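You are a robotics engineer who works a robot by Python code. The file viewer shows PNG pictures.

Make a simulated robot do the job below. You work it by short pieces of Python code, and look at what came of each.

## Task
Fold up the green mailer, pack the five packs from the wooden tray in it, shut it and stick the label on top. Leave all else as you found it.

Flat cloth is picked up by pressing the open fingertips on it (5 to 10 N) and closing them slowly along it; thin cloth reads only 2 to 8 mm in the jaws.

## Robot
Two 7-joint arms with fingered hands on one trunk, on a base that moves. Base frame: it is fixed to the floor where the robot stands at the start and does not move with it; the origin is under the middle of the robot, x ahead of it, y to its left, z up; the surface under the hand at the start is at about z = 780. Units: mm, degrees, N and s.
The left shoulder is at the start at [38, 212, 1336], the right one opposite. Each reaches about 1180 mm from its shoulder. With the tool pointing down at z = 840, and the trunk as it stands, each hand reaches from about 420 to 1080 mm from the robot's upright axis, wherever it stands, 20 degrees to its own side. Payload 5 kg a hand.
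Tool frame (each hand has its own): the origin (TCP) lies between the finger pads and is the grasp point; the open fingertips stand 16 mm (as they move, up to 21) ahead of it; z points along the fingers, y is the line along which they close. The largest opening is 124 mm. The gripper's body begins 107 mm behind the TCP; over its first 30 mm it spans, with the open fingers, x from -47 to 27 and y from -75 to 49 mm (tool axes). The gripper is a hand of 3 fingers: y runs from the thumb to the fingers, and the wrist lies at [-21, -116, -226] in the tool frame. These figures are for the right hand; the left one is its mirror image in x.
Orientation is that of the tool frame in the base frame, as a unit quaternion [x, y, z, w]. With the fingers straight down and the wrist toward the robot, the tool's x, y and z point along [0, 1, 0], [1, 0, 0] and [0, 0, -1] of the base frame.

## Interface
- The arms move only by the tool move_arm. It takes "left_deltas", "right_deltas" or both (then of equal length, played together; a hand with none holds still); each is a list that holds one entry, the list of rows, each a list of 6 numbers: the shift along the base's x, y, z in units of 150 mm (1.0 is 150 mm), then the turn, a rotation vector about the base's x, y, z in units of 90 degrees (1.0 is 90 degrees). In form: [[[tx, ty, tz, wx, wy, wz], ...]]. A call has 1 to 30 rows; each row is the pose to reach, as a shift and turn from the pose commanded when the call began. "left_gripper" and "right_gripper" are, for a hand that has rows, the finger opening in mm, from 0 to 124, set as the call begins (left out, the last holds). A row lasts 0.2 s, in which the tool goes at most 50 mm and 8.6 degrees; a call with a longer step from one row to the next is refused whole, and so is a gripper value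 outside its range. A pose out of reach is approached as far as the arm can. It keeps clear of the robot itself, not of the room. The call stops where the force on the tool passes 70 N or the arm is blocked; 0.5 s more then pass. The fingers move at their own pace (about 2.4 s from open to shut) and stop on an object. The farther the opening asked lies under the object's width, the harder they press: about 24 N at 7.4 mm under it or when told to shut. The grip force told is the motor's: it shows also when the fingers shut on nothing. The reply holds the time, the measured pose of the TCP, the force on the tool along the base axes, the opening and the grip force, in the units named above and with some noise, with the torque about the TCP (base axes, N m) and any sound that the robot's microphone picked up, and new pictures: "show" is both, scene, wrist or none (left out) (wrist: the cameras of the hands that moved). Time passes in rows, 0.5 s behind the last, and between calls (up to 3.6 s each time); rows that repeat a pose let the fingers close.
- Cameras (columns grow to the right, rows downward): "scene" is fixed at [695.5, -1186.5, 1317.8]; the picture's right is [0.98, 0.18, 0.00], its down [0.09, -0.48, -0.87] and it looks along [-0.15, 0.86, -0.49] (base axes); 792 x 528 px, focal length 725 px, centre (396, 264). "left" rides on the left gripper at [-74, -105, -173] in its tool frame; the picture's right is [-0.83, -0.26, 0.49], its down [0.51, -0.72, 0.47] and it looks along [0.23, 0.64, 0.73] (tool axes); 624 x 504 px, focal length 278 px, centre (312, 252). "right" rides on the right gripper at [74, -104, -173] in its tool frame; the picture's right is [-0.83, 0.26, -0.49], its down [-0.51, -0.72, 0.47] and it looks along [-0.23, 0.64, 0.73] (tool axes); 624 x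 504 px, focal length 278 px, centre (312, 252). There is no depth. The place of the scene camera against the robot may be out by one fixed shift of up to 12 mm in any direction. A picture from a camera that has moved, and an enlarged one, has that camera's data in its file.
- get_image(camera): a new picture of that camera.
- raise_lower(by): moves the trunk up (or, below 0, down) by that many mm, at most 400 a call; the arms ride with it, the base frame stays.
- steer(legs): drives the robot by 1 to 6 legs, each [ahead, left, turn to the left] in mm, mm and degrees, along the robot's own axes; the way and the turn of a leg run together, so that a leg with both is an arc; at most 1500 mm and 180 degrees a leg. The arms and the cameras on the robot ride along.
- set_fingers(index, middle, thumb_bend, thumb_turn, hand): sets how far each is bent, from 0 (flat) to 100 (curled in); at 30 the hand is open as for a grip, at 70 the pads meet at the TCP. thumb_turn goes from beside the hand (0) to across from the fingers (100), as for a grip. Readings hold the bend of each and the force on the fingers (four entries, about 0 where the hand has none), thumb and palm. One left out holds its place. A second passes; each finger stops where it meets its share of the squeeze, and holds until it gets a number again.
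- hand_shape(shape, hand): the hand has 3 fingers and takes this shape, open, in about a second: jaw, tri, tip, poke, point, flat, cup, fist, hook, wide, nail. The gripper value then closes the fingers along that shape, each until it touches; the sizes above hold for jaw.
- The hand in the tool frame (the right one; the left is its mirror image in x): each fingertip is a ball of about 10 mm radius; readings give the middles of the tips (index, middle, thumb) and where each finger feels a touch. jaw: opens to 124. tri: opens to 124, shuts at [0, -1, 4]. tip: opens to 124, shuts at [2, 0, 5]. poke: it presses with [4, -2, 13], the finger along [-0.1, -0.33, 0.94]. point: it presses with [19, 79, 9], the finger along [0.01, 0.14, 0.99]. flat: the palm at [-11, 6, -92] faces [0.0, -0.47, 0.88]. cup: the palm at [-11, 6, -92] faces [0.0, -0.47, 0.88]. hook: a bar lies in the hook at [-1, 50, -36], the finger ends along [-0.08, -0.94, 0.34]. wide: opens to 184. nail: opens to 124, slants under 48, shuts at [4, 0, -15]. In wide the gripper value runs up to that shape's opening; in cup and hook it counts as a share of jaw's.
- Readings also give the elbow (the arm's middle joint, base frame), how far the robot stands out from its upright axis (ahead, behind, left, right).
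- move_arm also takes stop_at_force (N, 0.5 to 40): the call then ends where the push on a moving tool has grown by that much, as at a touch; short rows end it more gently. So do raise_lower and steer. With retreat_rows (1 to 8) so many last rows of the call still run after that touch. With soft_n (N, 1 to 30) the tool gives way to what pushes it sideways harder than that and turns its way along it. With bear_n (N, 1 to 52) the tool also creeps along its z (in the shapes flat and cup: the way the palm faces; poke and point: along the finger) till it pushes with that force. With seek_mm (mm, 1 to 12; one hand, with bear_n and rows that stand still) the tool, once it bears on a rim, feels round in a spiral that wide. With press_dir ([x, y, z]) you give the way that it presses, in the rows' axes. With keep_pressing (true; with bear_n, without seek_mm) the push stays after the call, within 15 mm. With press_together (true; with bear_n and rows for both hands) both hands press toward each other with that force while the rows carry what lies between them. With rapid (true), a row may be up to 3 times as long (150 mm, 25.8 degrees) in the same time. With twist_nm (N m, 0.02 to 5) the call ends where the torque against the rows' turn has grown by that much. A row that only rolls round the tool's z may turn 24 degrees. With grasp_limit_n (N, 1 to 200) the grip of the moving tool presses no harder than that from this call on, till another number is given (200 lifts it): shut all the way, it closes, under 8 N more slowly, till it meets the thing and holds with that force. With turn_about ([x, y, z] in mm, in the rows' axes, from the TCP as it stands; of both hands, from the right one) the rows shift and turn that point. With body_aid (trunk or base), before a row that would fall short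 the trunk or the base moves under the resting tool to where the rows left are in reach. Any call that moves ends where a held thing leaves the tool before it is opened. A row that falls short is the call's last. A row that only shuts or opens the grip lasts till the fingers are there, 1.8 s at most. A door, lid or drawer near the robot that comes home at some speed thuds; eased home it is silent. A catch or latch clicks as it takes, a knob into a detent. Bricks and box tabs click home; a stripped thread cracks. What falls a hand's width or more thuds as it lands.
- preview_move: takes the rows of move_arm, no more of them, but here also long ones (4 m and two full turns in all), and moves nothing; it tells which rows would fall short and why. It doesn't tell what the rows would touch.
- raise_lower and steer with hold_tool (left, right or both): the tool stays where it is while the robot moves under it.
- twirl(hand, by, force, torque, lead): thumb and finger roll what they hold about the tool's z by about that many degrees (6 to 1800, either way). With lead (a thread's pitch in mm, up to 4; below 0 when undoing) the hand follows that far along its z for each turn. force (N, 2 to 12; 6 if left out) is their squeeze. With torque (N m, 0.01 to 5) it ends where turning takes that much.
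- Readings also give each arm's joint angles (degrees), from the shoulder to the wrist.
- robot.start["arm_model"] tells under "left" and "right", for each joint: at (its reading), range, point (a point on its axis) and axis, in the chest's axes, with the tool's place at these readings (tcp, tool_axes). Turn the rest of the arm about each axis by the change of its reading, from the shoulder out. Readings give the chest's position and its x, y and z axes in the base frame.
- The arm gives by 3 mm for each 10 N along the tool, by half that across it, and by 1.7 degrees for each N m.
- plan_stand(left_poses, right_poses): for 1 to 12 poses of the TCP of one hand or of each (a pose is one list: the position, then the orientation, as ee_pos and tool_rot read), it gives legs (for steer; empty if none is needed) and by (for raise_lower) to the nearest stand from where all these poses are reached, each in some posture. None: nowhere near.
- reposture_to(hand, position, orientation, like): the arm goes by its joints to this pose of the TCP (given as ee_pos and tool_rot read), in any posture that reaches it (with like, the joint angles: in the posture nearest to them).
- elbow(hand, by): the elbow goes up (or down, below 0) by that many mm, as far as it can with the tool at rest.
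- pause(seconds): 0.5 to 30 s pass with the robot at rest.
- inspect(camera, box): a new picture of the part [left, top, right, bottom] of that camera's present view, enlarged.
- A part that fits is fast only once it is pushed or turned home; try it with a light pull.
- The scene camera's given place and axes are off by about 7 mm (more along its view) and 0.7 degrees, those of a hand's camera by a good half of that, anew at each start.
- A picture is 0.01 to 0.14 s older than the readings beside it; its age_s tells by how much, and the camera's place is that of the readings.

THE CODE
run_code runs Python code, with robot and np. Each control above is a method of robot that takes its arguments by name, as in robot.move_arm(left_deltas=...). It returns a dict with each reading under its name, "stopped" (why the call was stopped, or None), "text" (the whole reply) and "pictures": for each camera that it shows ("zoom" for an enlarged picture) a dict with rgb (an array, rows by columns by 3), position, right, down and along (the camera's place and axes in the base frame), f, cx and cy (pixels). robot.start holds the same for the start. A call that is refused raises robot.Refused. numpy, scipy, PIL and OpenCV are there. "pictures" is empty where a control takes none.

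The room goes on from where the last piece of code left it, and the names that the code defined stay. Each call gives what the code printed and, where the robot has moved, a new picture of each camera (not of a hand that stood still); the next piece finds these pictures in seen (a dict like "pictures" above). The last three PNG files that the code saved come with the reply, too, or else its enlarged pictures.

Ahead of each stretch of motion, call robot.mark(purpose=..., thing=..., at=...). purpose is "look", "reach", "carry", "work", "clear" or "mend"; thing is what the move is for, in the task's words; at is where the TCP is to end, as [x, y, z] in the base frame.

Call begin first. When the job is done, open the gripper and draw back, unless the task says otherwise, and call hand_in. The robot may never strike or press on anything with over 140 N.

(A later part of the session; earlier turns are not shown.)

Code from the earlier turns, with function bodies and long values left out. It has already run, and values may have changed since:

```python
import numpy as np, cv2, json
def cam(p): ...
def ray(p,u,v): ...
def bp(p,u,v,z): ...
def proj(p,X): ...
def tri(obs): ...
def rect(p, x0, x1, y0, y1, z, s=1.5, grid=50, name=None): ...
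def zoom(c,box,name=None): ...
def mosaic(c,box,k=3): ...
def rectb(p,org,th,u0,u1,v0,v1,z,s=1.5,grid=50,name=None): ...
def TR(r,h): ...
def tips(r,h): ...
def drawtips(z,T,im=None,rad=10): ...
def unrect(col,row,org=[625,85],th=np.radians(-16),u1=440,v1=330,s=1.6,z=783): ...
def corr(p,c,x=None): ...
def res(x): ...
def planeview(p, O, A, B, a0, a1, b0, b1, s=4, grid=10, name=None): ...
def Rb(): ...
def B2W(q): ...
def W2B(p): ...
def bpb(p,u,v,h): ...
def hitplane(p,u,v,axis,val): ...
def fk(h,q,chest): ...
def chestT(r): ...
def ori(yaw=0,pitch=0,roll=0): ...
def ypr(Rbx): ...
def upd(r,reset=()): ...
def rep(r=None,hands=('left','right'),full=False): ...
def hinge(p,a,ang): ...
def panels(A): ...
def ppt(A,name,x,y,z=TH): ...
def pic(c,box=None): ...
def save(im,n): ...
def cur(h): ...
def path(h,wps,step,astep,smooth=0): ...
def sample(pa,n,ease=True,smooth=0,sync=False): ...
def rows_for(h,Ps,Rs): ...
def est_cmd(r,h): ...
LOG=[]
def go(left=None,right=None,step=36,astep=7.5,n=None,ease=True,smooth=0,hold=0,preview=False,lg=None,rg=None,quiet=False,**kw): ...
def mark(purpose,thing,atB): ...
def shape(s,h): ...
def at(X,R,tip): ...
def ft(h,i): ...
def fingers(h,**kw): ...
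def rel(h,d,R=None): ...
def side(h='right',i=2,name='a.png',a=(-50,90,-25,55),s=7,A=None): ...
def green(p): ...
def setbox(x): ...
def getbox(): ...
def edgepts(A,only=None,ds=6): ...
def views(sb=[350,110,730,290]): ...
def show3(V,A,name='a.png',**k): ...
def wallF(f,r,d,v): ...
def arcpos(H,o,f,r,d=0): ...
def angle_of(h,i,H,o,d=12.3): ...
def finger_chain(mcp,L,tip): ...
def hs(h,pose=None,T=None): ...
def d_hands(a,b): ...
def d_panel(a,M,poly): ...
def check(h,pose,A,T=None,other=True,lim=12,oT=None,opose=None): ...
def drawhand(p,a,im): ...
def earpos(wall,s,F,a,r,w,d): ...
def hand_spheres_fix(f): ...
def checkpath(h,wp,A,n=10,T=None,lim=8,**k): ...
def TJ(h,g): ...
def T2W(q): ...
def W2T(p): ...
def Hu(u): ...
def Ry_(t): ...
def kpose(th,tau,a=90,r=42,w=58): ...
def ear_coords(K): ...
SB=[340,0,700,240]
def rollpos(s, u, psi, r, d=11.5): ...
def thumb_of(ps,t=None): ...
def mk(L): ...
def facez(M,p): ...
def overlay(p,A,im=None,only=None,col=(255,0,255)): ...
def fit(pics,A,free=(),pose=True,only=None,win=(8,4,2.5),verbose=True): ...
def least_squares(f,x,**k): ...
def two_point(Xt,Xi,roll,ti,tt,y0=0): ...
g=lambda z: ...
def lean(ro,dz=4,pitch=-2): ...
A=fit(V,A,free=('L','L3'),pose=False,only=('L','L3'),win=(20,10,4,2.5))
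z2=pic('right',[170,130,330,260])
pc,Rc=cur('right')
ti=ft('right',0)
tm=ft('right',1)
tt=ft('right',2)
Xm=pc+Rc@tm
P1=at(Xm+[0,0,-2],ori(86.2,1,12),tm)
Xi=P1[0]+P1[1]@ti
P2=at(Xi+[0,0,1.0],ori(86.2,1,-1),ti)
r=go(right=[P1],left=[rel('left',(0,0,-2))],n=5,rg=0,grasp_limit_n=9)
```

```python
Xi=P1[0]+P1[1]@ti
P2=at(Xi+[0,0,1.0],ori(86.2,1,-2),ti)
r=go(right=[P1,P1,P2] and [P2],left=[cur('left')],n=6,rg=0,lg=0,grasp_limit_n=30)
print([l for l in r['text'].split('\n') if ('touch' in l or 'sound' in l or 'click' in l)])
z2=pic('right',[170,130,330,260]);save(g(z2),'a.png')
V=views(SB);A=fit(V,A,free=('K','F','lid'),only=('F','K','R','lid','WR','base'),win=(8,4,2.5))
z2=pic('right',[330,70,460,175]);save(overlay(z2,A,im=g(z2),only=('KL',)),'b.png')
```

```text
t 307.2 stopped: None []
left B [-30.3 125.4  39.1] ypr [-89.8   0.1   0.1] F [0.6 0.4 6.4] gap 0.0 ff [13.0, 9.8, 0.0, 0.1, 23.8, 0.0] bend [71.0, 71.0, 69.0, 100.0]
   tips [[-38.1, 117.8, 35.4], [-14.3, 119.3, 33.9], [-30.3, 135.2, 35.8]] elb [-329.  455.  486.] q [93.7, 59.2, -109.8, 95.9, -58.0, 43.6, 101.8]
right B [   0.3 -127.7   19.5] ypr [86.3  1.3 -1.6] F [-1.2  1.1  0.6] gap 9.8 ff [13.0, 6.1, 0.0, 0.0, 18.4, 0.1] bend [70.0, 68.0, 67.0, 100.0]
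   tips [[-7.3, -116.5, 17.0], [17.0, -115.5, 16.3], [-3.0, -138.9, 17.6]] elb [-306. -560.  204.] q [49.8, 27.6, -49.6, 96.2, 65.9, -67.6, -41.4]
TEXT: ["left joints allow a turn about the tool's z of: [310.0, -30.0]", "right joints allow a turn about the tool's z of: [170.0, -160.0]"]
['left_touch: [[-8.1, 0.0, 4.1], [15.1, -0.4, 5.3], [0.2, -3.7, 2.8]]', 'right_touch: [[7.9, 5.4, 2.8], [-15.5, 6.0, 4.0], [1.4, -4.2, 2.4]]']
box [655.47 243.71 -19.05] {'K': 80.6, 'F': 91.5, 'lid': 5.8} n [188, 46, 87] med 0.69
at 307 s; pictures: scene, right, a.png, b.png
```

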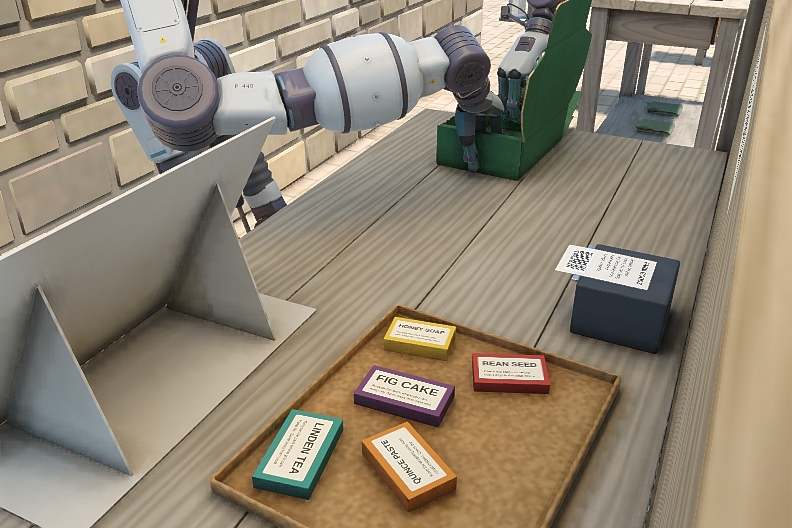

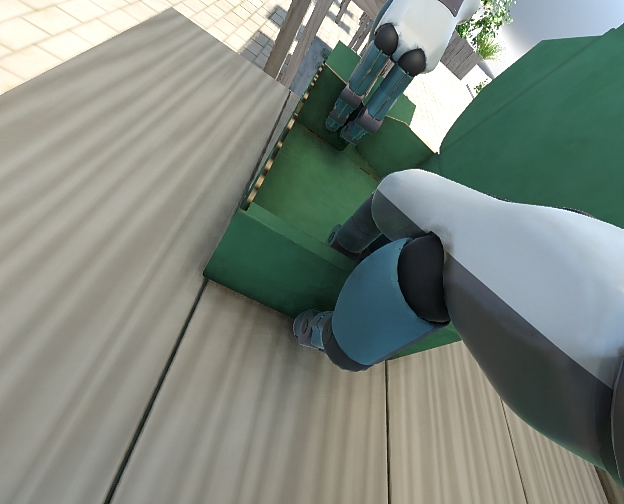

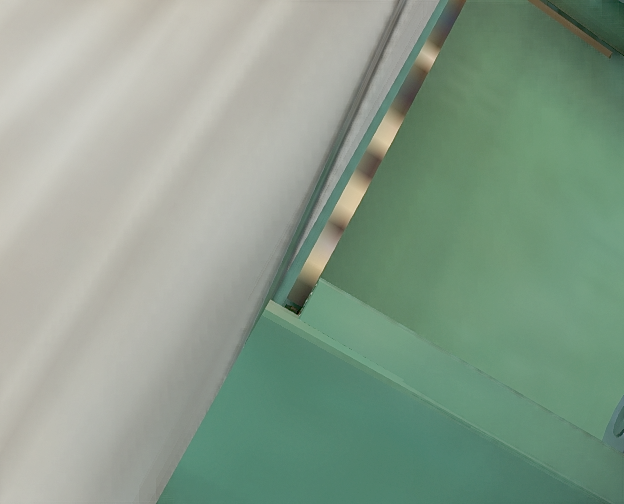

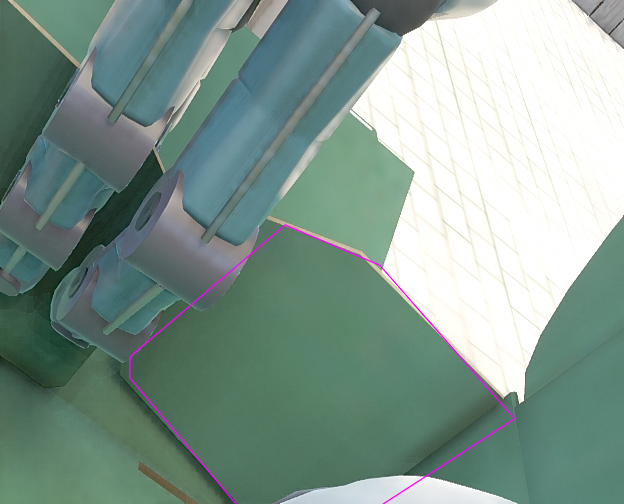

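```python
mark('reach','back-left ear of the mailer',(28,124,47))
r=go(left=[((-31,131,48),ori(-90,0,2))],right=[rel('right',(0,0,-3))],n=3,hold=2,lg=52)
print(check('left',((30,134,52),ori(-90,0,10)),A,T=TJ('left',52),lim=10))
z2=pic('right',[170,130,330,260]);save(g(z2),'a.png')
```

```text
t 308.7 stopped: None []
left B [-30.6 130.6  47.8] ypr [-89.7   0.3   1.6] F [-0.8  0.6  0.3] gap 39.7 ff [0.0, 0.0, 0.1, 0.0, 0.1, 0.0] bend [56.0, 56.0, 57.0, 100.0]
   tips [[-38.4, 99.4, 42.4], [-14.1, 99.9, 43.1], [-30.7, 163.5, 43.1]] elb [-340.  458.  497.] q [95.6, 60.8, -111.1, 97.7, -58.1, 42.6, 101.3]
right B [   2.3 -126.2   19.8] ypr [86.5  1.3 -1.6] F [-0.3  0.1  3.5] gap 10.1 ff [12.7, 7.0, 0.1, 0.0, 19.8, 0.0] bend [70.0, 68.0, 67.0, 100.0]
   tips [[-5.3, -115.0, 17.3], [18.2, -114.7, 16.5], [0.7, -137.5, 17.6]] elb [-302. -562.  207.] q [49.8, 27.6, -49.6, 96.2, 65.8, -67.5, -41.4]
TEXT: ["left joints allow a turn about the tool's z of: [310.0, -30.0]", "right joints allow a turn about the tool's z of: [170.0, -160.0]"]
[]
at 309 s; pictures: scene, left, a.png
```

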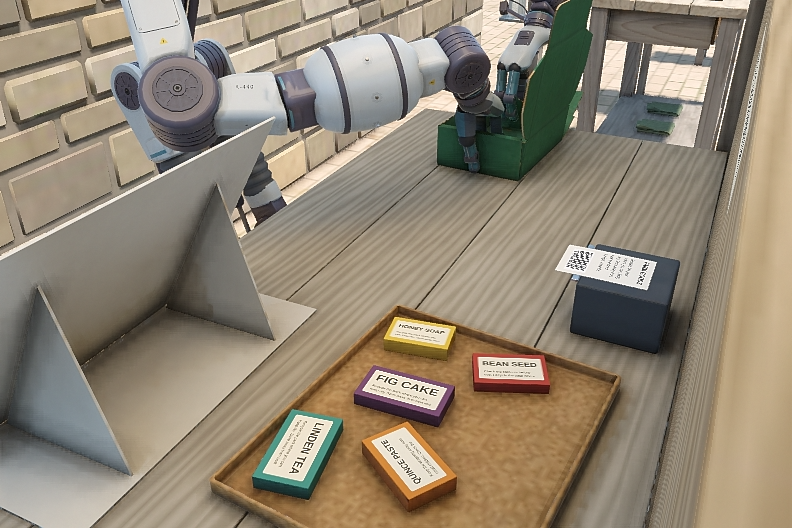

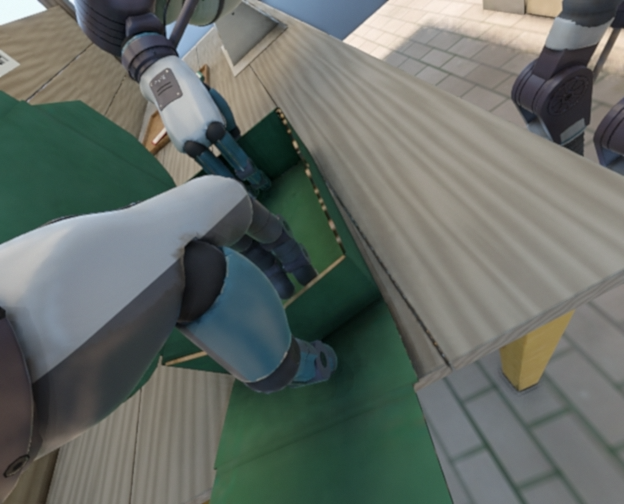

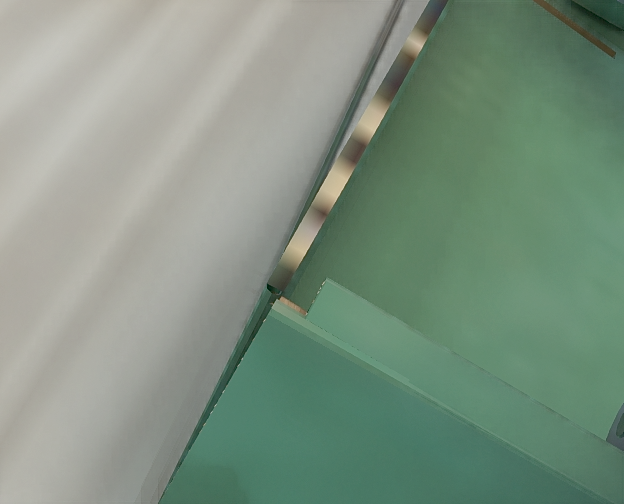

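```python
r=go(left=[((0,136,52),ori(-90,0,6)),((30,134,52),ori(-90,0,10))],n=5,smooth=1,stop_at_force=6,quiet=True)
if not r['stopped']:
    r=go(left=[((30,123,50),ori(-90,0,10))],n=5,hold=4,lg=0,grasp_limit_n=30)
    mark('work','back wall of the mailer',(24,123,40))
    r=go(left=[rel('left',(-6,0,-11))],n=4)
    print([l for l in r['text'].split('\n') if ('touch' in l or 'sound' in l or 'click' in l)])
rep(r,['right'])
z2=pic('right',[170,130,330,260]);save(g(z2),'a.png')
```

```text
TEXT: ["left joints allow a turn about the tool's z of: [240.0, -30.0]"]
t 314.0 stopped: None []
left B [ 29.3 123.8  50.3] ypr [-89.8   0.2  10. ] F [0.3 0.7 0.1] gap 0.0 ff [6.2, 1.2, 0.0, 0.0, 8.2, 0.0] bend [70.0, 70.0, 69.0, 100.0]
   tips [[20.6, 116.8, 43.8], [45.7, 115.4, 49.8], [29.9, 134.9, 47.5]] elb [-322.  450.  484.] q [94.2, 58.1, -108.1, 93.9, -59.2, 38.0, 97.3]
TEXT: ["left joints allow a turn about the tool's z of: [240.0, -30.0]"]
t 315.2 stopped: None []
left B [ 25.1 122.5  42.9] ypr [-89.9   0.4  10.4] F [3.1 1.4 8.1] gap 0.0 ff [16.2, 7.3, 0.0, 0.1, 24.7, 0.1] bend [70.0, 71.0, 70.0, 100.0]
   tips [[16.2, 115.8, 35.7], [41.6, 115.2, 42.7], [26.1, 132.1, 40.1]] elb [-321.  450.  482.] q [93.4, 58.3, -108.2, 94.3, -59.6, 36.9, 97.0]
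TEXT: ["left joints allow a turn about the tool's z of: [240.0, -20.0]"]
['left_touch: [[-8.5, 0.2, 5.6], [16.3, -0.3, 2.6], [0.0, -2.2, 2.5]]', 'right_touch: [[7.1, 3.8, 3.8], [-15.5, 6.9, 2.8], [1.1, -4.2, 2.0]]']
t 315.2 stopped: None []
right B [   2.  -126.7   19.6] ypr [86.5  1.3 -1.6] F [-1.   0.6  4.1] gap 9.9 ff [11.5, 9.2, 0.0, 0.0, 20.3, 0.1] bend [70.0, 69.0, 67.0, 100.0]
   tips [[-5.3, -114.8, 15.1], [19.3, -115.1, 16.3], [1.8, -138.4, 17.7]] elb [-302. -562.  207.] q [49.8, 27.6, -49.6, 96.2, 65.9, -67.5, -41.5]
at 315 s; pictures: scene, left, a.png
```

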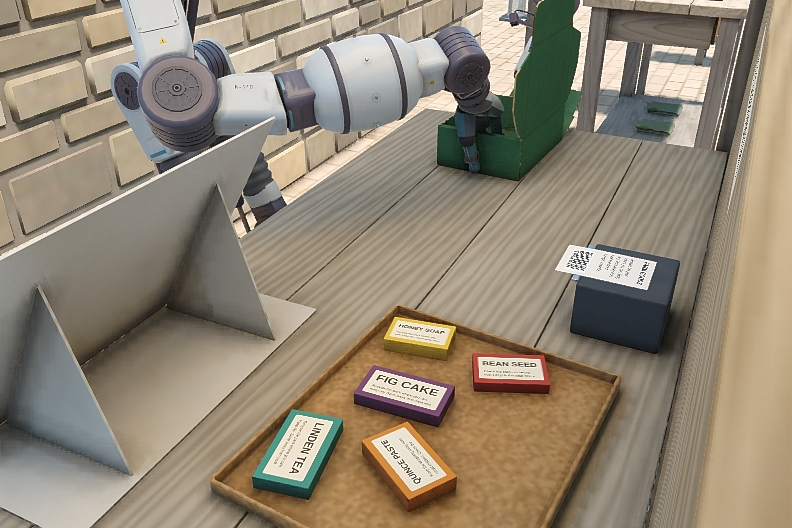

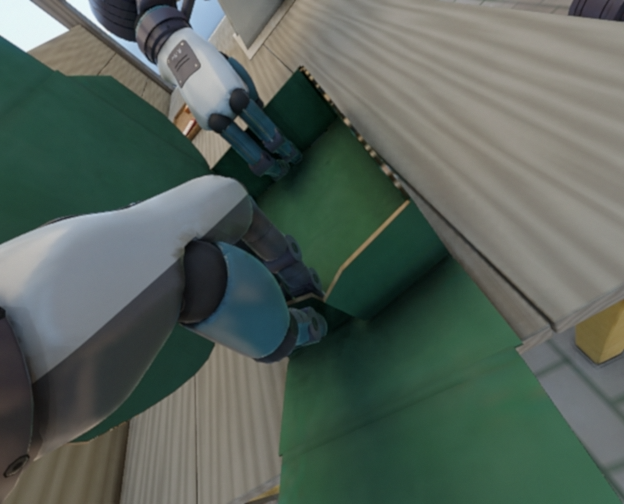

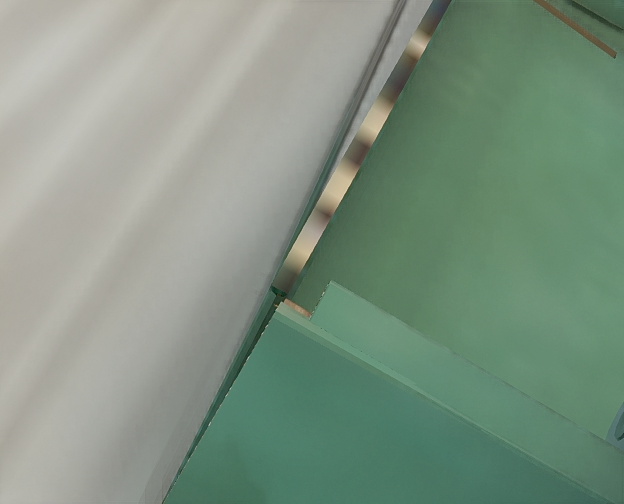

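```python
mark('work','right side wall of the mailer',(1,-126,16))
za=pic('left',[240,90,360,190])
r=go(right=[rel('right',(0,0,-8))],n=6,hold=1)
print([l for l in r['text'].split('\n') if ('touch' in l or 'sound' in l or 'click' in l)])
z2=pic('right',[170,130,330,260]);save(g(z2),'a.png')
z3=pic('left',[240,90,360,190]);save(np.hstack([g(za),g(z3)]),'b.png')
```

```text
t 317.1 stopped: None []
right B [   2.3 -125.8   17.4] ypr [86.5  1.5 -2. ] F [ 0.8 -2.4 21.2] gap 10.2 ff [16.3, 7.5, 0.0, 0.1, 23.8, 0.0] bend [70.0, 69.0, 67.0, 100.0]
   tips [[-4.9, -114.0, 12.9], [19.6, -114.2, 14.3], [0.7, -137.7, 14.9]] elb [-304. -560.  204.] q [49.6, 27.5, -49.6, 96.0, 65.7, -67.1, -41.8]
TEXT: ["right joints allow a turn about the tool's z of: [180.0, -160.0]"]
['left_touch: [[-11.1, 0.5, 5.1], [16.0, 0.7, 4.6], [-0.9, -3.2, 2.8]]', 'right_touch: [[9.1, 4.8, 6.2], [-16.2, 5.7, 3.8], [1.0, -5.3, 2.6]]']
at 317 s; pictures: scene, a.png, b.png
```

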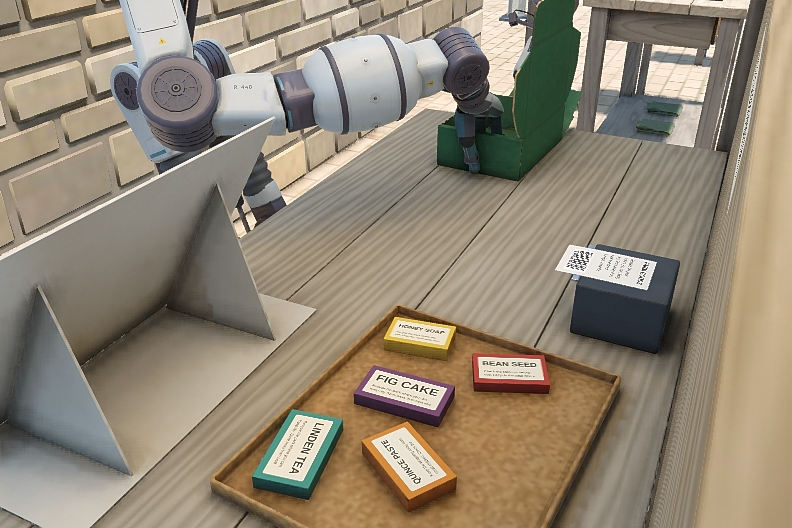

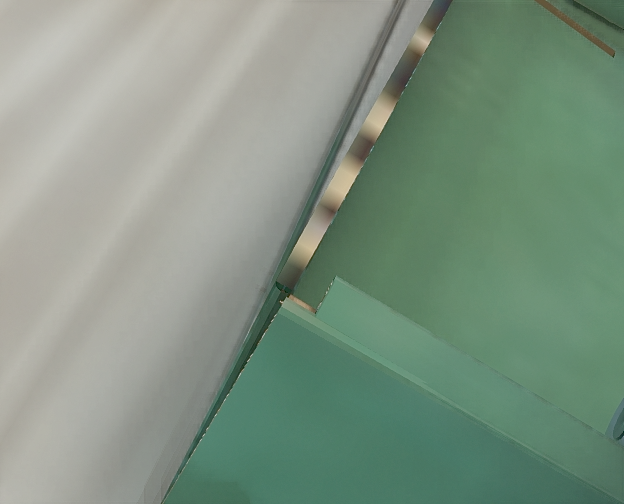

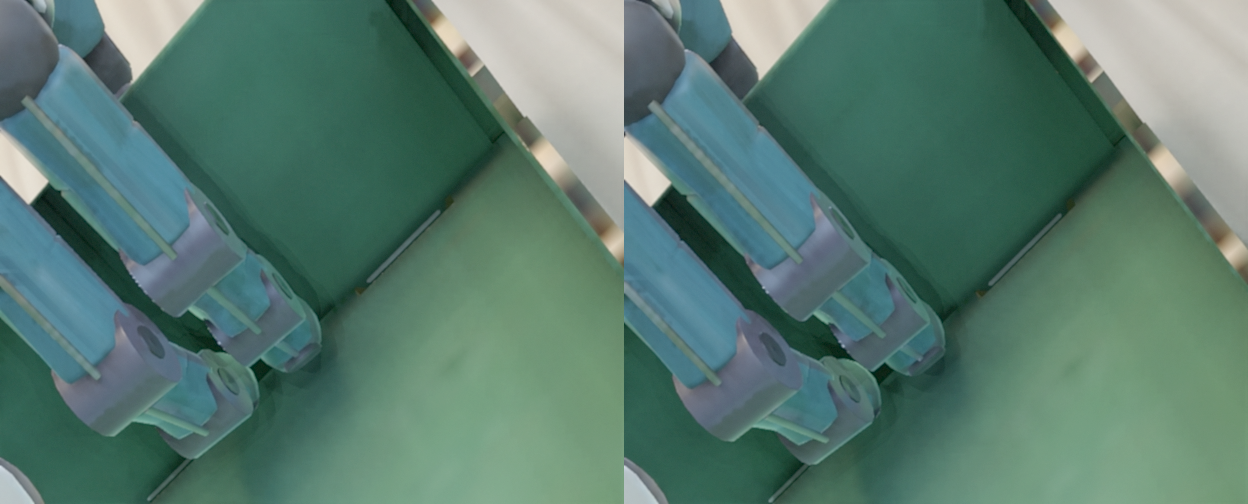

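```python
V=views(SB)
c=proj(V[1],B2W(np.array([[-45,-121,2.]])))[0];print(c,np.round(W2B(V[1]['position'])))
z3=pic('left',[int(c[0]-20),int(c[1]-16),int(c[0]+20),int(c[1]+16)])
def enh(z,lo=1,hi=99.7):
    a=z['rgb'].astype(float);l,h=np.percentile(a,[lo,hi]);return np.clip(((a-l).clip(0)/(h-l))**.75*255,0,255).astype(np.uint8)
save(enh(z3),'a.png')
for k,(cam_,v) in enumerate((('right',V[2]),('left',V[1]))):
    M=panels(A)['L3'][0];X=np.array([(M@np.array([x,291,1.2,1]))[:3] for x in (-45,45)])
    print(cam_,np.round(X),np.round(proj(v,B2W(X))))
z2=pic('right',[385,80,425,112]);save(enh(z2),'b.png')
```

```text
[318.83377899 138.90965172] [-85. 227. 201.]
right [[-45. 277.  66.]
 [ 45. 277.  66.]] [[358.  54.]
 [402.  93.]]
left [[-45. 277.  66.]
 [ 45. 277.  66.]] [[569. 672.]
 [317. 679.]]
at 317 s; pictures: a.png, b.png
```

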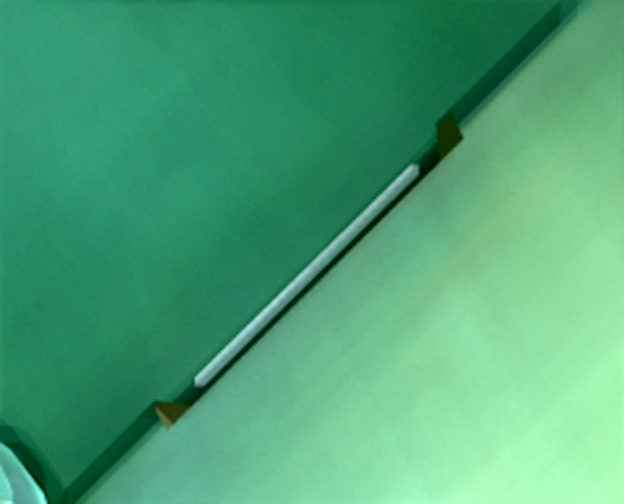

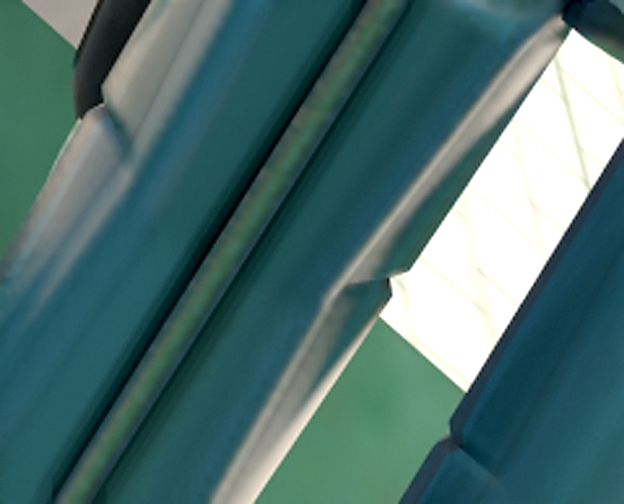

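```python
ks=set()
for l in LOG: ks|=set(l.keys())
print(sorted(ks))
for l in LOG:
    t=l['text']
    if any(w in t.lower() for w in('click','sound','heard','thud','microph')): print(l['time_s'],[x for x in t.split('\n') if any(w in x.lower() for w in('click','sound','heard','thud','microph'))])
z5=pic('scene',[432,115,462,135]);z6=pic('scene',[502,125,532,145])
save(np.vstack([enh(z5)[100:450],enh(z6)[100:450]]),'a.png')
z2=pic('right',[222,185,282,233]);save(enh(z2),'b.png')
c=proj(V[1],B2W(np.array([[-82,-125,79.]])))[0];print(c)
z4=pic('left',[int(c[0]-20),int(c[1]-16),int(c[0]+20),int(c[1]+16)]);save(enh(z4),'c.png')
```

```text
['chest axes', 'chest position', "left joints allow a turn about the tool's z of", 'left_bend', 'left_ee_pos', 'left_elbow', 'left_finger forces', 'left_finger_force', 'left_finger_gap', 'left_fingertips', 'left_force', 'left_joint angles', 'left_mean force', 'left_shape', 'left_still pressing with', 'left_tool_rot', 'left_touch', 'left_wrist_torque', "right joints allow a turn about the tool's z of", 'right_bend', 'right_ee_pos', 'right_elbow', 'right_finger forces', 'right_finger_force', 'right_finger_gap', 'right_fingertips', 'right_force', 'right_joint angles', 'right_mean force', 'right_shape', 'right_still pressing with', 'right_tool_rot', 'right_touch', 'right_wrist_torque', 'robot x, y, heading', 'stands out', 'stopped', 'stopped in row 1 (right hand)', 'stopped in row 10 (left hand)', 'stopped in row 10 (right hand)', 'stopped in row 5 (left hand)', 'stopped in row 8 (right hand)', 'text', 'time_s', 'trunk travel left (down, up)']
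[300.16303302  68.10392007]
at 317 s; pictures: a.png, b.png, c.png
```

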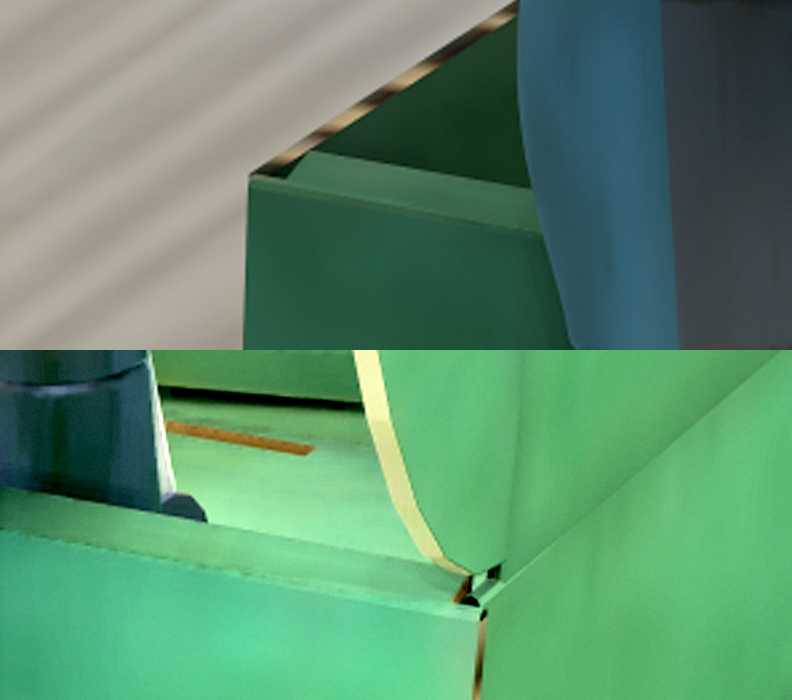

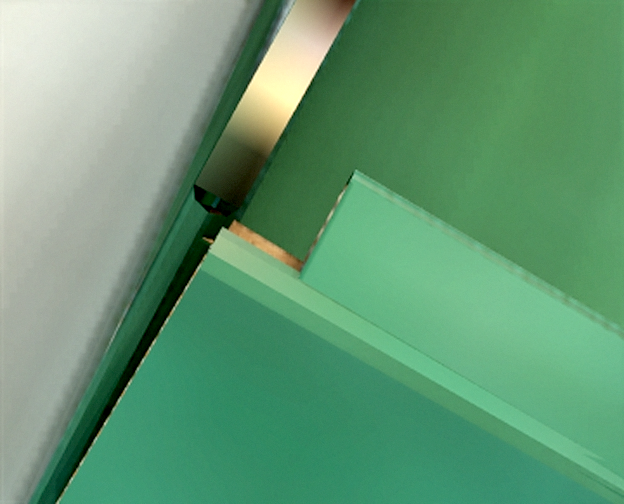

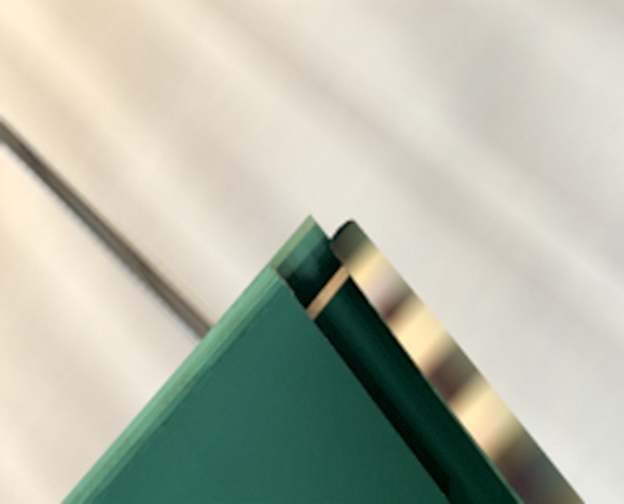

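```python
r=go(right=[rel('right',(0,0,7))],n=3,hold=3,rg=0,grasp_limit_n=4)
print([l for l in r['text'].split('\n') if ('touch' in l or 'sound' in l or 'click' in l)])
V=views(SB);c=proj(V[1],B2W(np.array([[-45,-121,2.]])))[0]
z3=pic('left',[int(c[0]-20),int(c[1]-16),int(c[0]+20),int(c[1]+16)]);save(enh(z3),'a.png')
r=go(right=[rel('right',(0,0,0.5))],n=2,hold=3,rg=19)
print([l for l in r['text'].split('\n') if ('touch' in l or 'sound' in l or 'click' in l)])
z3=pic('left',[int(c[0]-20),int(c[1]-16),int(c[0]+20),int(c[1]+16)]);save(enh(z3),'b.png')
z2=pic('right',[170,130,330,260]);save(g(z2),'c.png')
```

```text
t 318.8 stopped: None []
right B [   1.4 -126.7   17.7] ypr [86.2  1.2 -1.8] F [-0.4 -0.7  6.5] gap 12.2 ff [6.8, 0.6, 0.0, 0.0, 3.0, 0.0] bend [70.0, 68.0, 67.0, 100.0]
   tips [[-5.4, -114.5, 13.5], [17.4, -113.0, 14.8], [-1.1, -141.1, 14.8]] elb [-303. -562.  202.] q [49.7, 27.5, -49.6, 96.1, 65.7, -67.3, -41.6]
TEXT: ["right joints allow a turn about the tool's z of: [180.0, -160.0]"]
['left_touch: [[-8.8, 1.3, 5.3], [15.5, 1.1, 3.7], [0.3, -1.8, 2.8]]', 'right_touch: [[11.2, 9.8, 12.4], [-15.8, 6.4, 4.0], [0.6, -5.5, 3.0]]']
t 321.6 stopped: None []
right B [   1.2 -125.4   18.3] ypr [86.2  1.2 -1.8] F [ 0.2 -1.8  2.6] gap 17.9 ff [2.8, 0.1, 0.0, 0.0, 0.1, 0.0] bend [65.0, 65.0, 65.0, 100.0]
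   tips [[-6.9, -106.5, 12.8], [17.5, -108.6, 14.5], [-0.2, -142.1, 14.6]] elb [-302. -560.  207.] q [49.8, 27.6, -49.6, 96.2, 65.7, -67.4, -41.5]
TEXT: ["right joints allow a turn about the tool's z of: [170.0, -160.0]"]
['left_touch: [[-6.6, 1.6, 5.3], [15.5, 0.2, 4.4], [0.8, -2.3, 2.9]]', 'right_touch: [[13.4, 17.8, 15.6], -, -]']
at 322 s; pictures: scene, right, a.png, b.png, c.png
```

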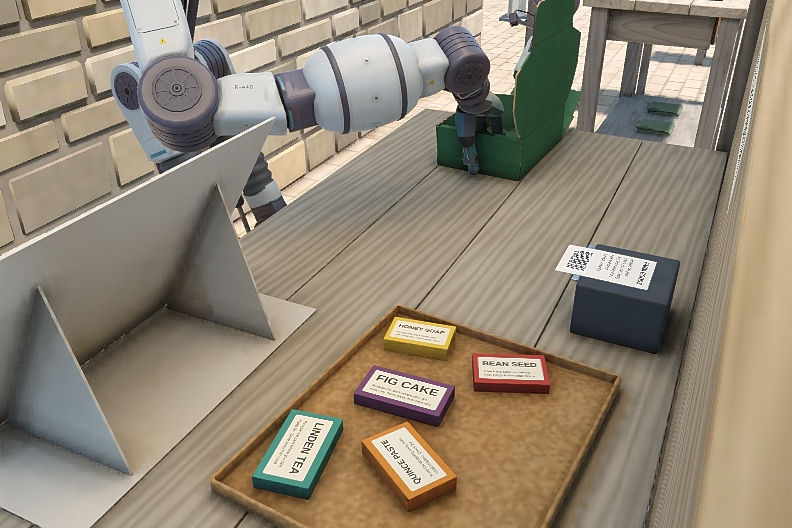

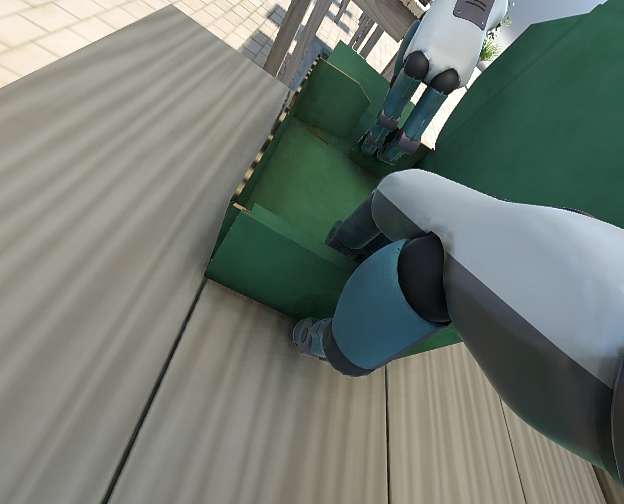

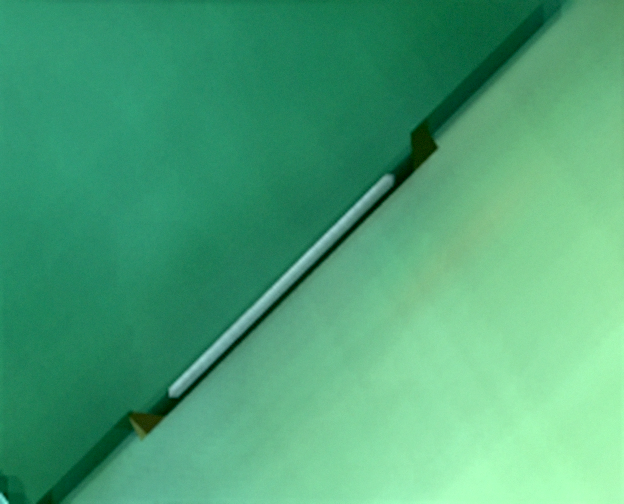

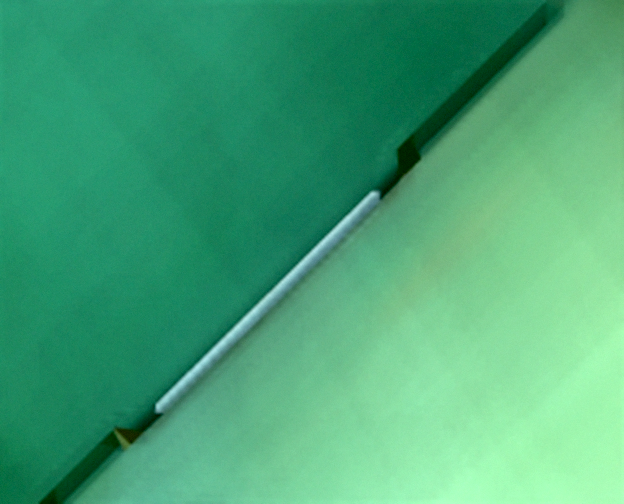

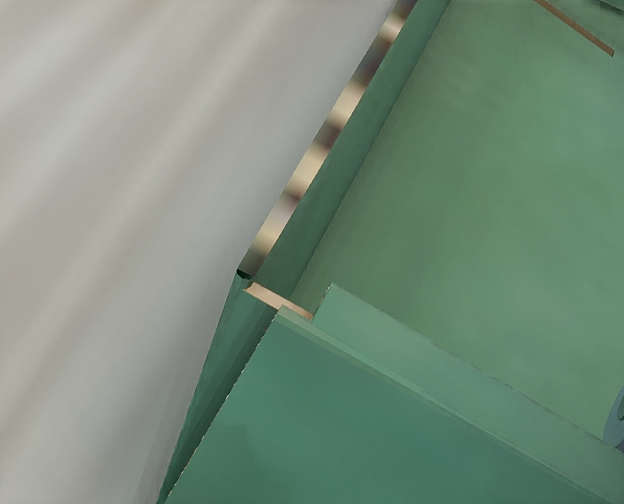

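```python
mark('reach','top of the right side wall',(-15,-126,104))
tipR=np.array([4.6,1.6,4.2]);RR=ori(88,17,0)
ps=at((-15,-123,101),RR,tipR)
print(check('right',ps,A,T=[[4.6,1.6,4.2],[-12.9,-3,-56],[7.7,-4,-50]],lim=25))
r=go(right=[((0,-125,30),ori(87,1,-1)),((-4,-126,100),ori(88,3,0)),((-14,-128,110),ori(88,12,0))],rg=30,smooth=1,quiet=True)
r=shape('poke','right')
r=go(right=[ps],n=3,hold=1)
print(r['right_fingertips'])
V=views(SB);c=proj(V[1],B2W(np.array([[-45,-121,2.]])))[0]
z3=pic('left',[int(c[0]-20),int(c[1]-16),int(c[0]+20),int(c[1]+16)]);save(enh(z3),'a.png')
z5=pic('scene',[425,80,535,160]);save(g(z5),'b.png')
```

```text
[('FR', 21.5, 'index3'), ('R', 12.9, 'index3'), ('R2', 9.4, 'index3'), ('R3', 10.6, 'index3')]
TEXT: ["right joints allow a turn about the tool's z of: [160.0, -160.0]"]
t 326.6 stopped: None []
right B [ -12.  -126.6  103.5] ypr [88.1 16.9 -0.2] F [ 0.2  0.8 -1.3] gap 0.1 ff [0.1, 0.0, 0.0, 0.0, 0.1, 0.0] bend [61.0, 93.0, 0.0, 10.0]
   tips [[-13.9, -111.5, 101.0], [-0.1, -147.2, 156.9], [-62.0, -92.4, 152.3]] elb [-327. -588.  205.] q [46.4, 30.6, -40.6, 101.8, 81.1, -65.2, -48.0]
TEXT: ["right joints allow a turn about the tool's z of: [160.0, -150.0]"]
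[[2.4, 13.6, 6.7], [-12.7, -3.9, -56.9], [51.0, 45.3, -37.4]]
at 327 s; pictures: scene, right, a.png, b.png
```

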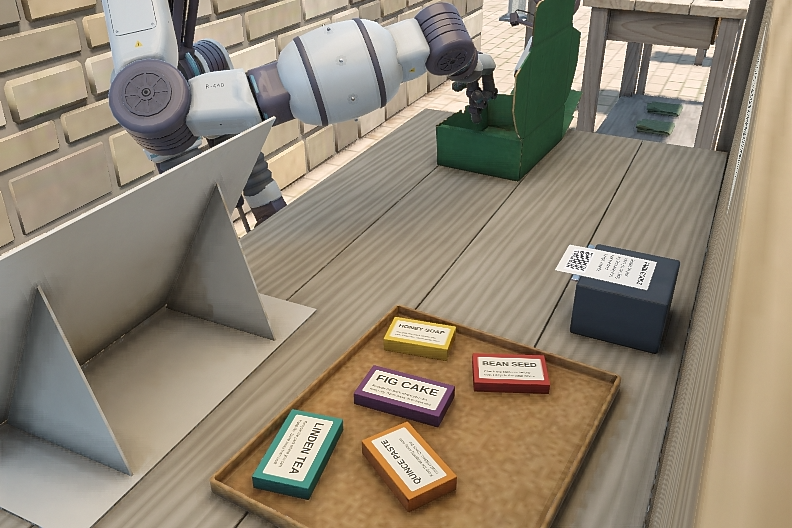

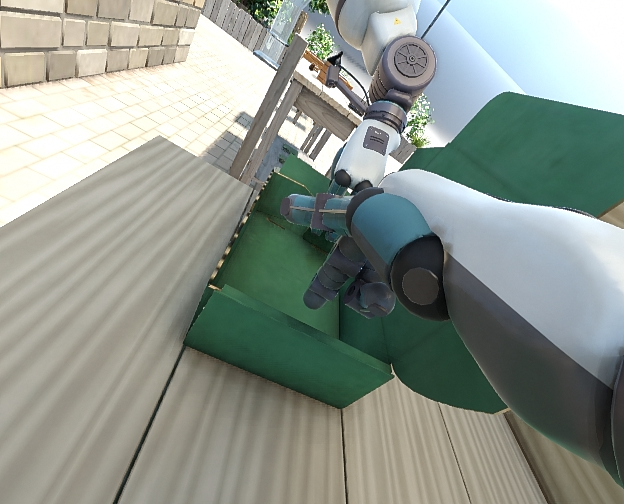

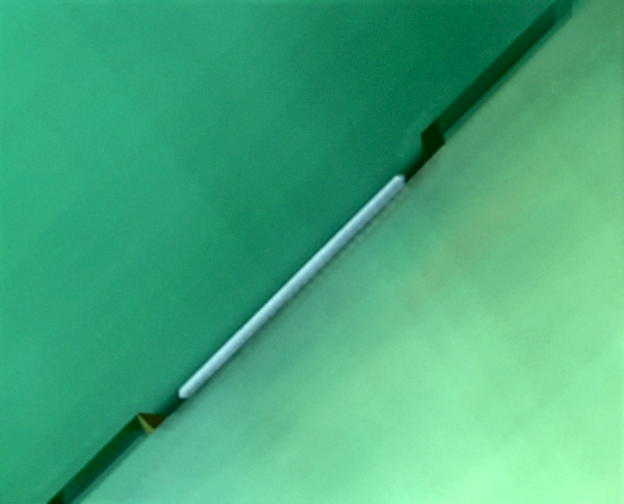

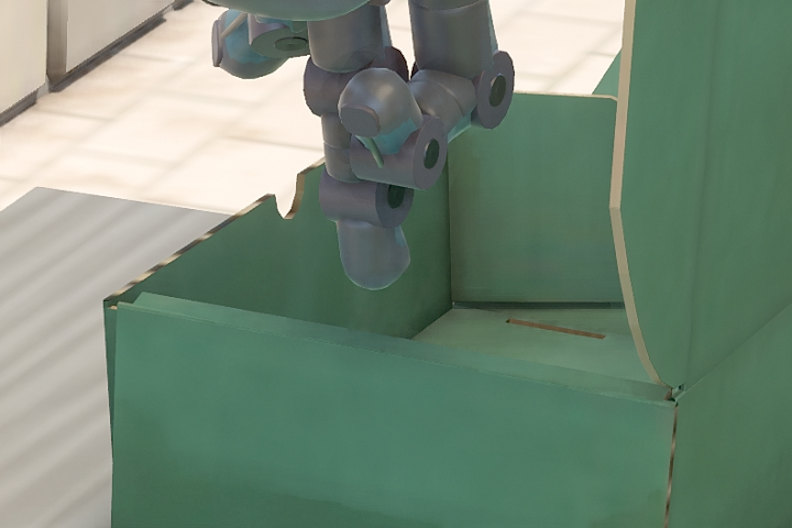

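```python
r=go(right=[rel('right',(0,0,0))],n=2,hold=1,grasp_limit_n=30)
print(r['right_fingertips'],r['right_shape'])
```

```text
t 327.7 stopped: None []
right B [ -12.1 -126.7  103.5] ypr [88.1 16.7 -0.1] F [-0.2 -0.5  0. ] gap 0.1 ff [0.0, 0.0, 0.1, 0.1, 0.0, 0.0] bend [62.0, 93.0, 0.0, 9.0]
   tips [[-14.0, -111.7, 101.0], [-0.1, -147.2, 156.9], [-62.0, -92.4, 152.3]] elb [-325. -587.  202.] q [46.4, 30.6, -40.6, 101.8, 81.1, -65.2, -47.9]
TEXT: ["right joints allow a turn about the tool's z of: [160.0, -150.0]"]
[[2.4, 13.6, 6.7], [-12.7, -3.9, -56.9], [51.0, 45.3, -37.4]] poke
at 328 s; pictures: scene
```

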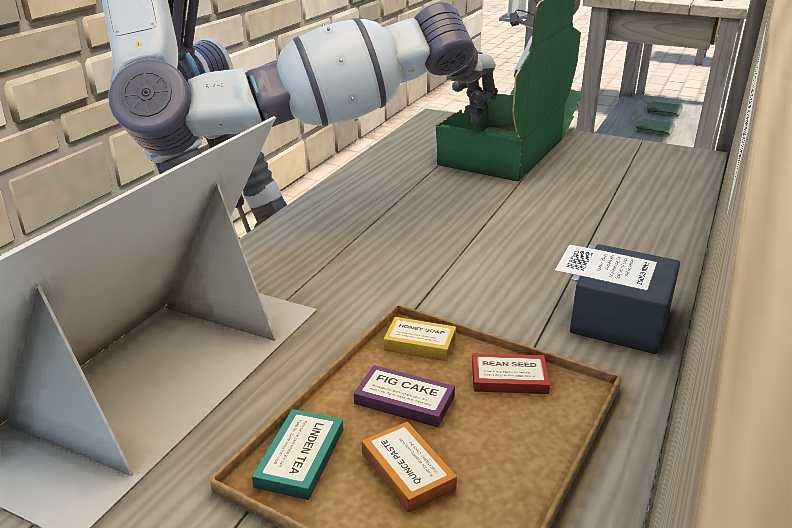

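```python
mark('work','top of the right side wall',(-12,-138,90))
r=go(right=[rel('right',(0,-11.5,-3))],n=2,quiet=True)
r=go(right=[rel('right',(0,0,-22))],n=9,ease=False,stop_at_force=34)
print([l for l in r['text'].split('\n') if ('touch' in l or 'sound' in l or 'click' in l)])
V=views(SB);c=proj(V[1],B2W(np.array([[-45,-121,2.]])))[0]
z3=pic('left',[int(c[0]-20),int(c[1]-16),int(c[0]+20),int(c[1]+16)]);save(enh(z3),'a.png')
z5=pic('scene',[425,80,535,160]);save(g(z5),'b.png')
```

```text
TEXT: ["right joints allow a turn about the tool's z of: [160.0, -150.0]"]
t 330.9 stopped: None [('heard', 'click, click')]
right B [ -11.5 -134.4   80.5] ypr [87.9 17.6  0.2] F [ 0.8 10.4  5.6] gap 0.1 ff [11.2, 0.0, 0.1, 0.0, 0.0, 0.0] bend [63.0, 93.0, 0.0, 10.0]
   tips [[-14.5, -121.6, 77.5], [0.7, -155.8, 133.5], [-62.0, -101.5, 128.8]] elb [-333. -589.  199.] q [44.8, 30.8, -40.3, 100.0, 82.4, -64.2, -51.2]
TEXT: ["right joints allow a turn about the tool's z of: [170.0, -150.0]", 'heard: click, click']
['left_touch: [[-9.3, 1.2, 4.9], [15.9, 1.7, 4.8], [-0.6, -2.0, 2.9]]', 'right_touch: [[2.8, 6.2, 3.4], -, -]', 'heard: click, click']
at 332 s; pictures: scene, right, a.png, b.png
```

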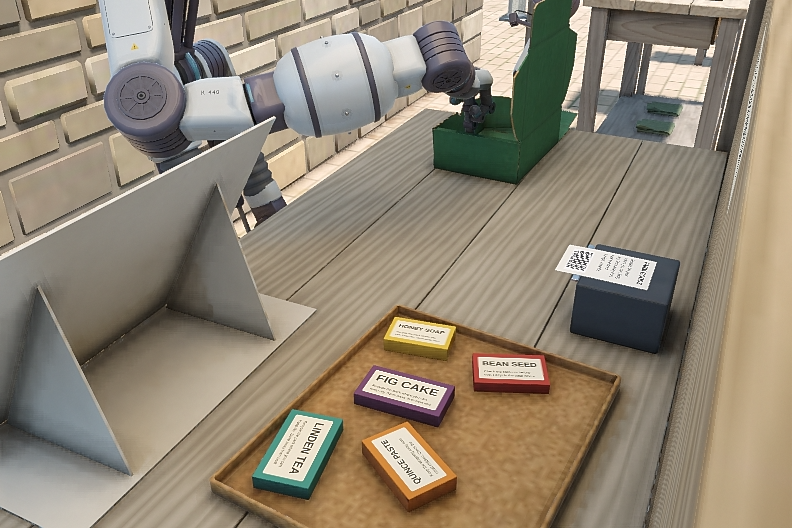

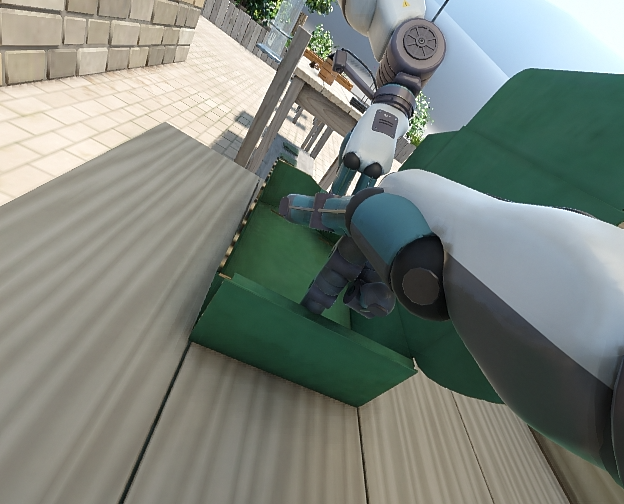

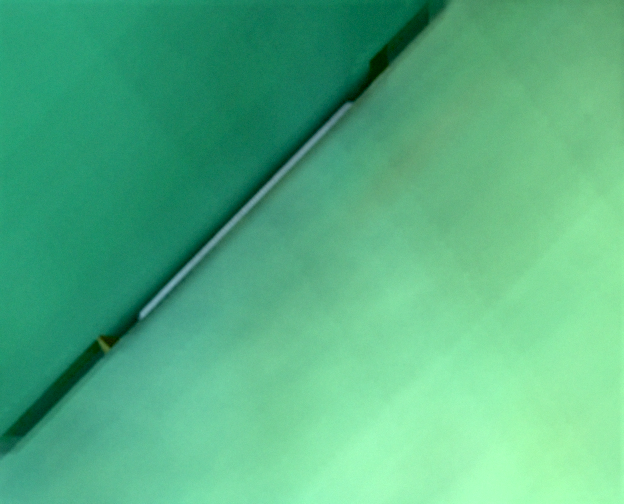

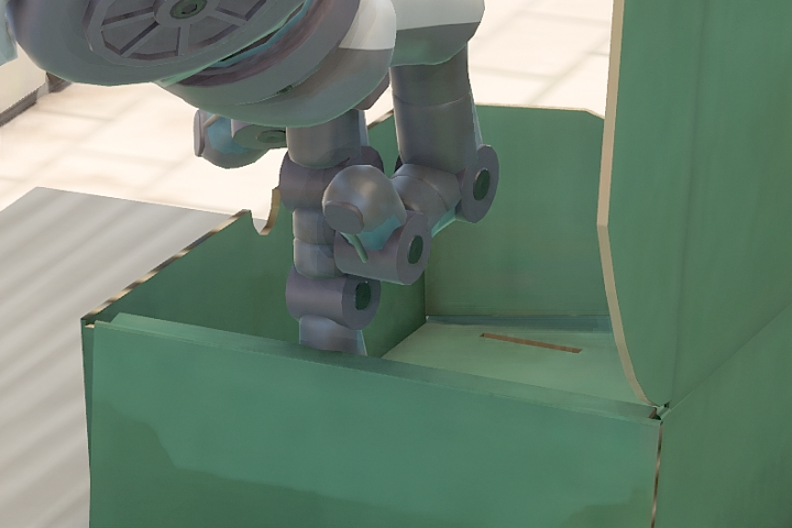

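```python
mark('reach','floor of the mailer, to hold it',(0,-45,25))
r=go(right=[rel('right',(0,16,1))],n=3)
rep(r,['left'])
V=views(SB);setbox(getbox()+np.array([-4,-9,0]));A.update(K=90,lid=0,F=85.5,R2=85,R3=95)
A=fit(V,A,free=('K','F','lid'),only=('F','K','R','lid','WR','base'),win=(12,6,2.5));show3(V,A)
c=proj(V[1],B2W(np.array([[-45,-121,2.]])))[0]
z3=pic('left',[int(c[0]-20),int(c[1]-16),int(c[0]+20),int(c[1]+16)]);save(enh(z3),'c.png')
```

```text
t 332.7 stopped: None []
right B [ -10.9 -122.9   77.9] ypr [87.9 16.9  0.2] F [ 0.7  0.  -0.2] gap 0.1 ff [0.1, 0.0, 0.1, 0.0, 0.0, 0.0] bend [68.0, 93.0, 0.0, 9.0]
   tips [[-14.3, -116.4, 74.0], [1.3, -143.6, 131.1], [-62.7, -89.3, 126.1]] elb [-329. -579.  196.] q [45.3, 29.7, -41.2, 99.8, 80.7, -64.1, -49.9]
TEXT: ["right joints allow a turn about the tool's z of: [160.0, -150.0]"]
t 332.7 stopped: None []
left B [ 23.  120.6  43.3] ypr [-90.2   0.4  10.2] F [-1.  -2.9  6.4] gap 0.0 ff [16.9, 10.0, 0.0, 0.0, 24.8, 0.0] bend [71.0, 68.0, 70.0, 100.0]
   tips [[15.0, 114.2, 36.7], [38.4, 108.1, 40.6], [23.0, 130.6, 40.4]] elb [-320.  448.  482.] q [93.3, 58.3, -108.0, 94.2, -59.4, 37.3, 96.6]
box [652.42 225.55 -17.72] {'K': 89.0, 'F': 85.0, 'lid': 0.9} n [216, 66, 163] med 0.73
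at 333 s; pictures: scene, right, a.png, b.png, c.png
```

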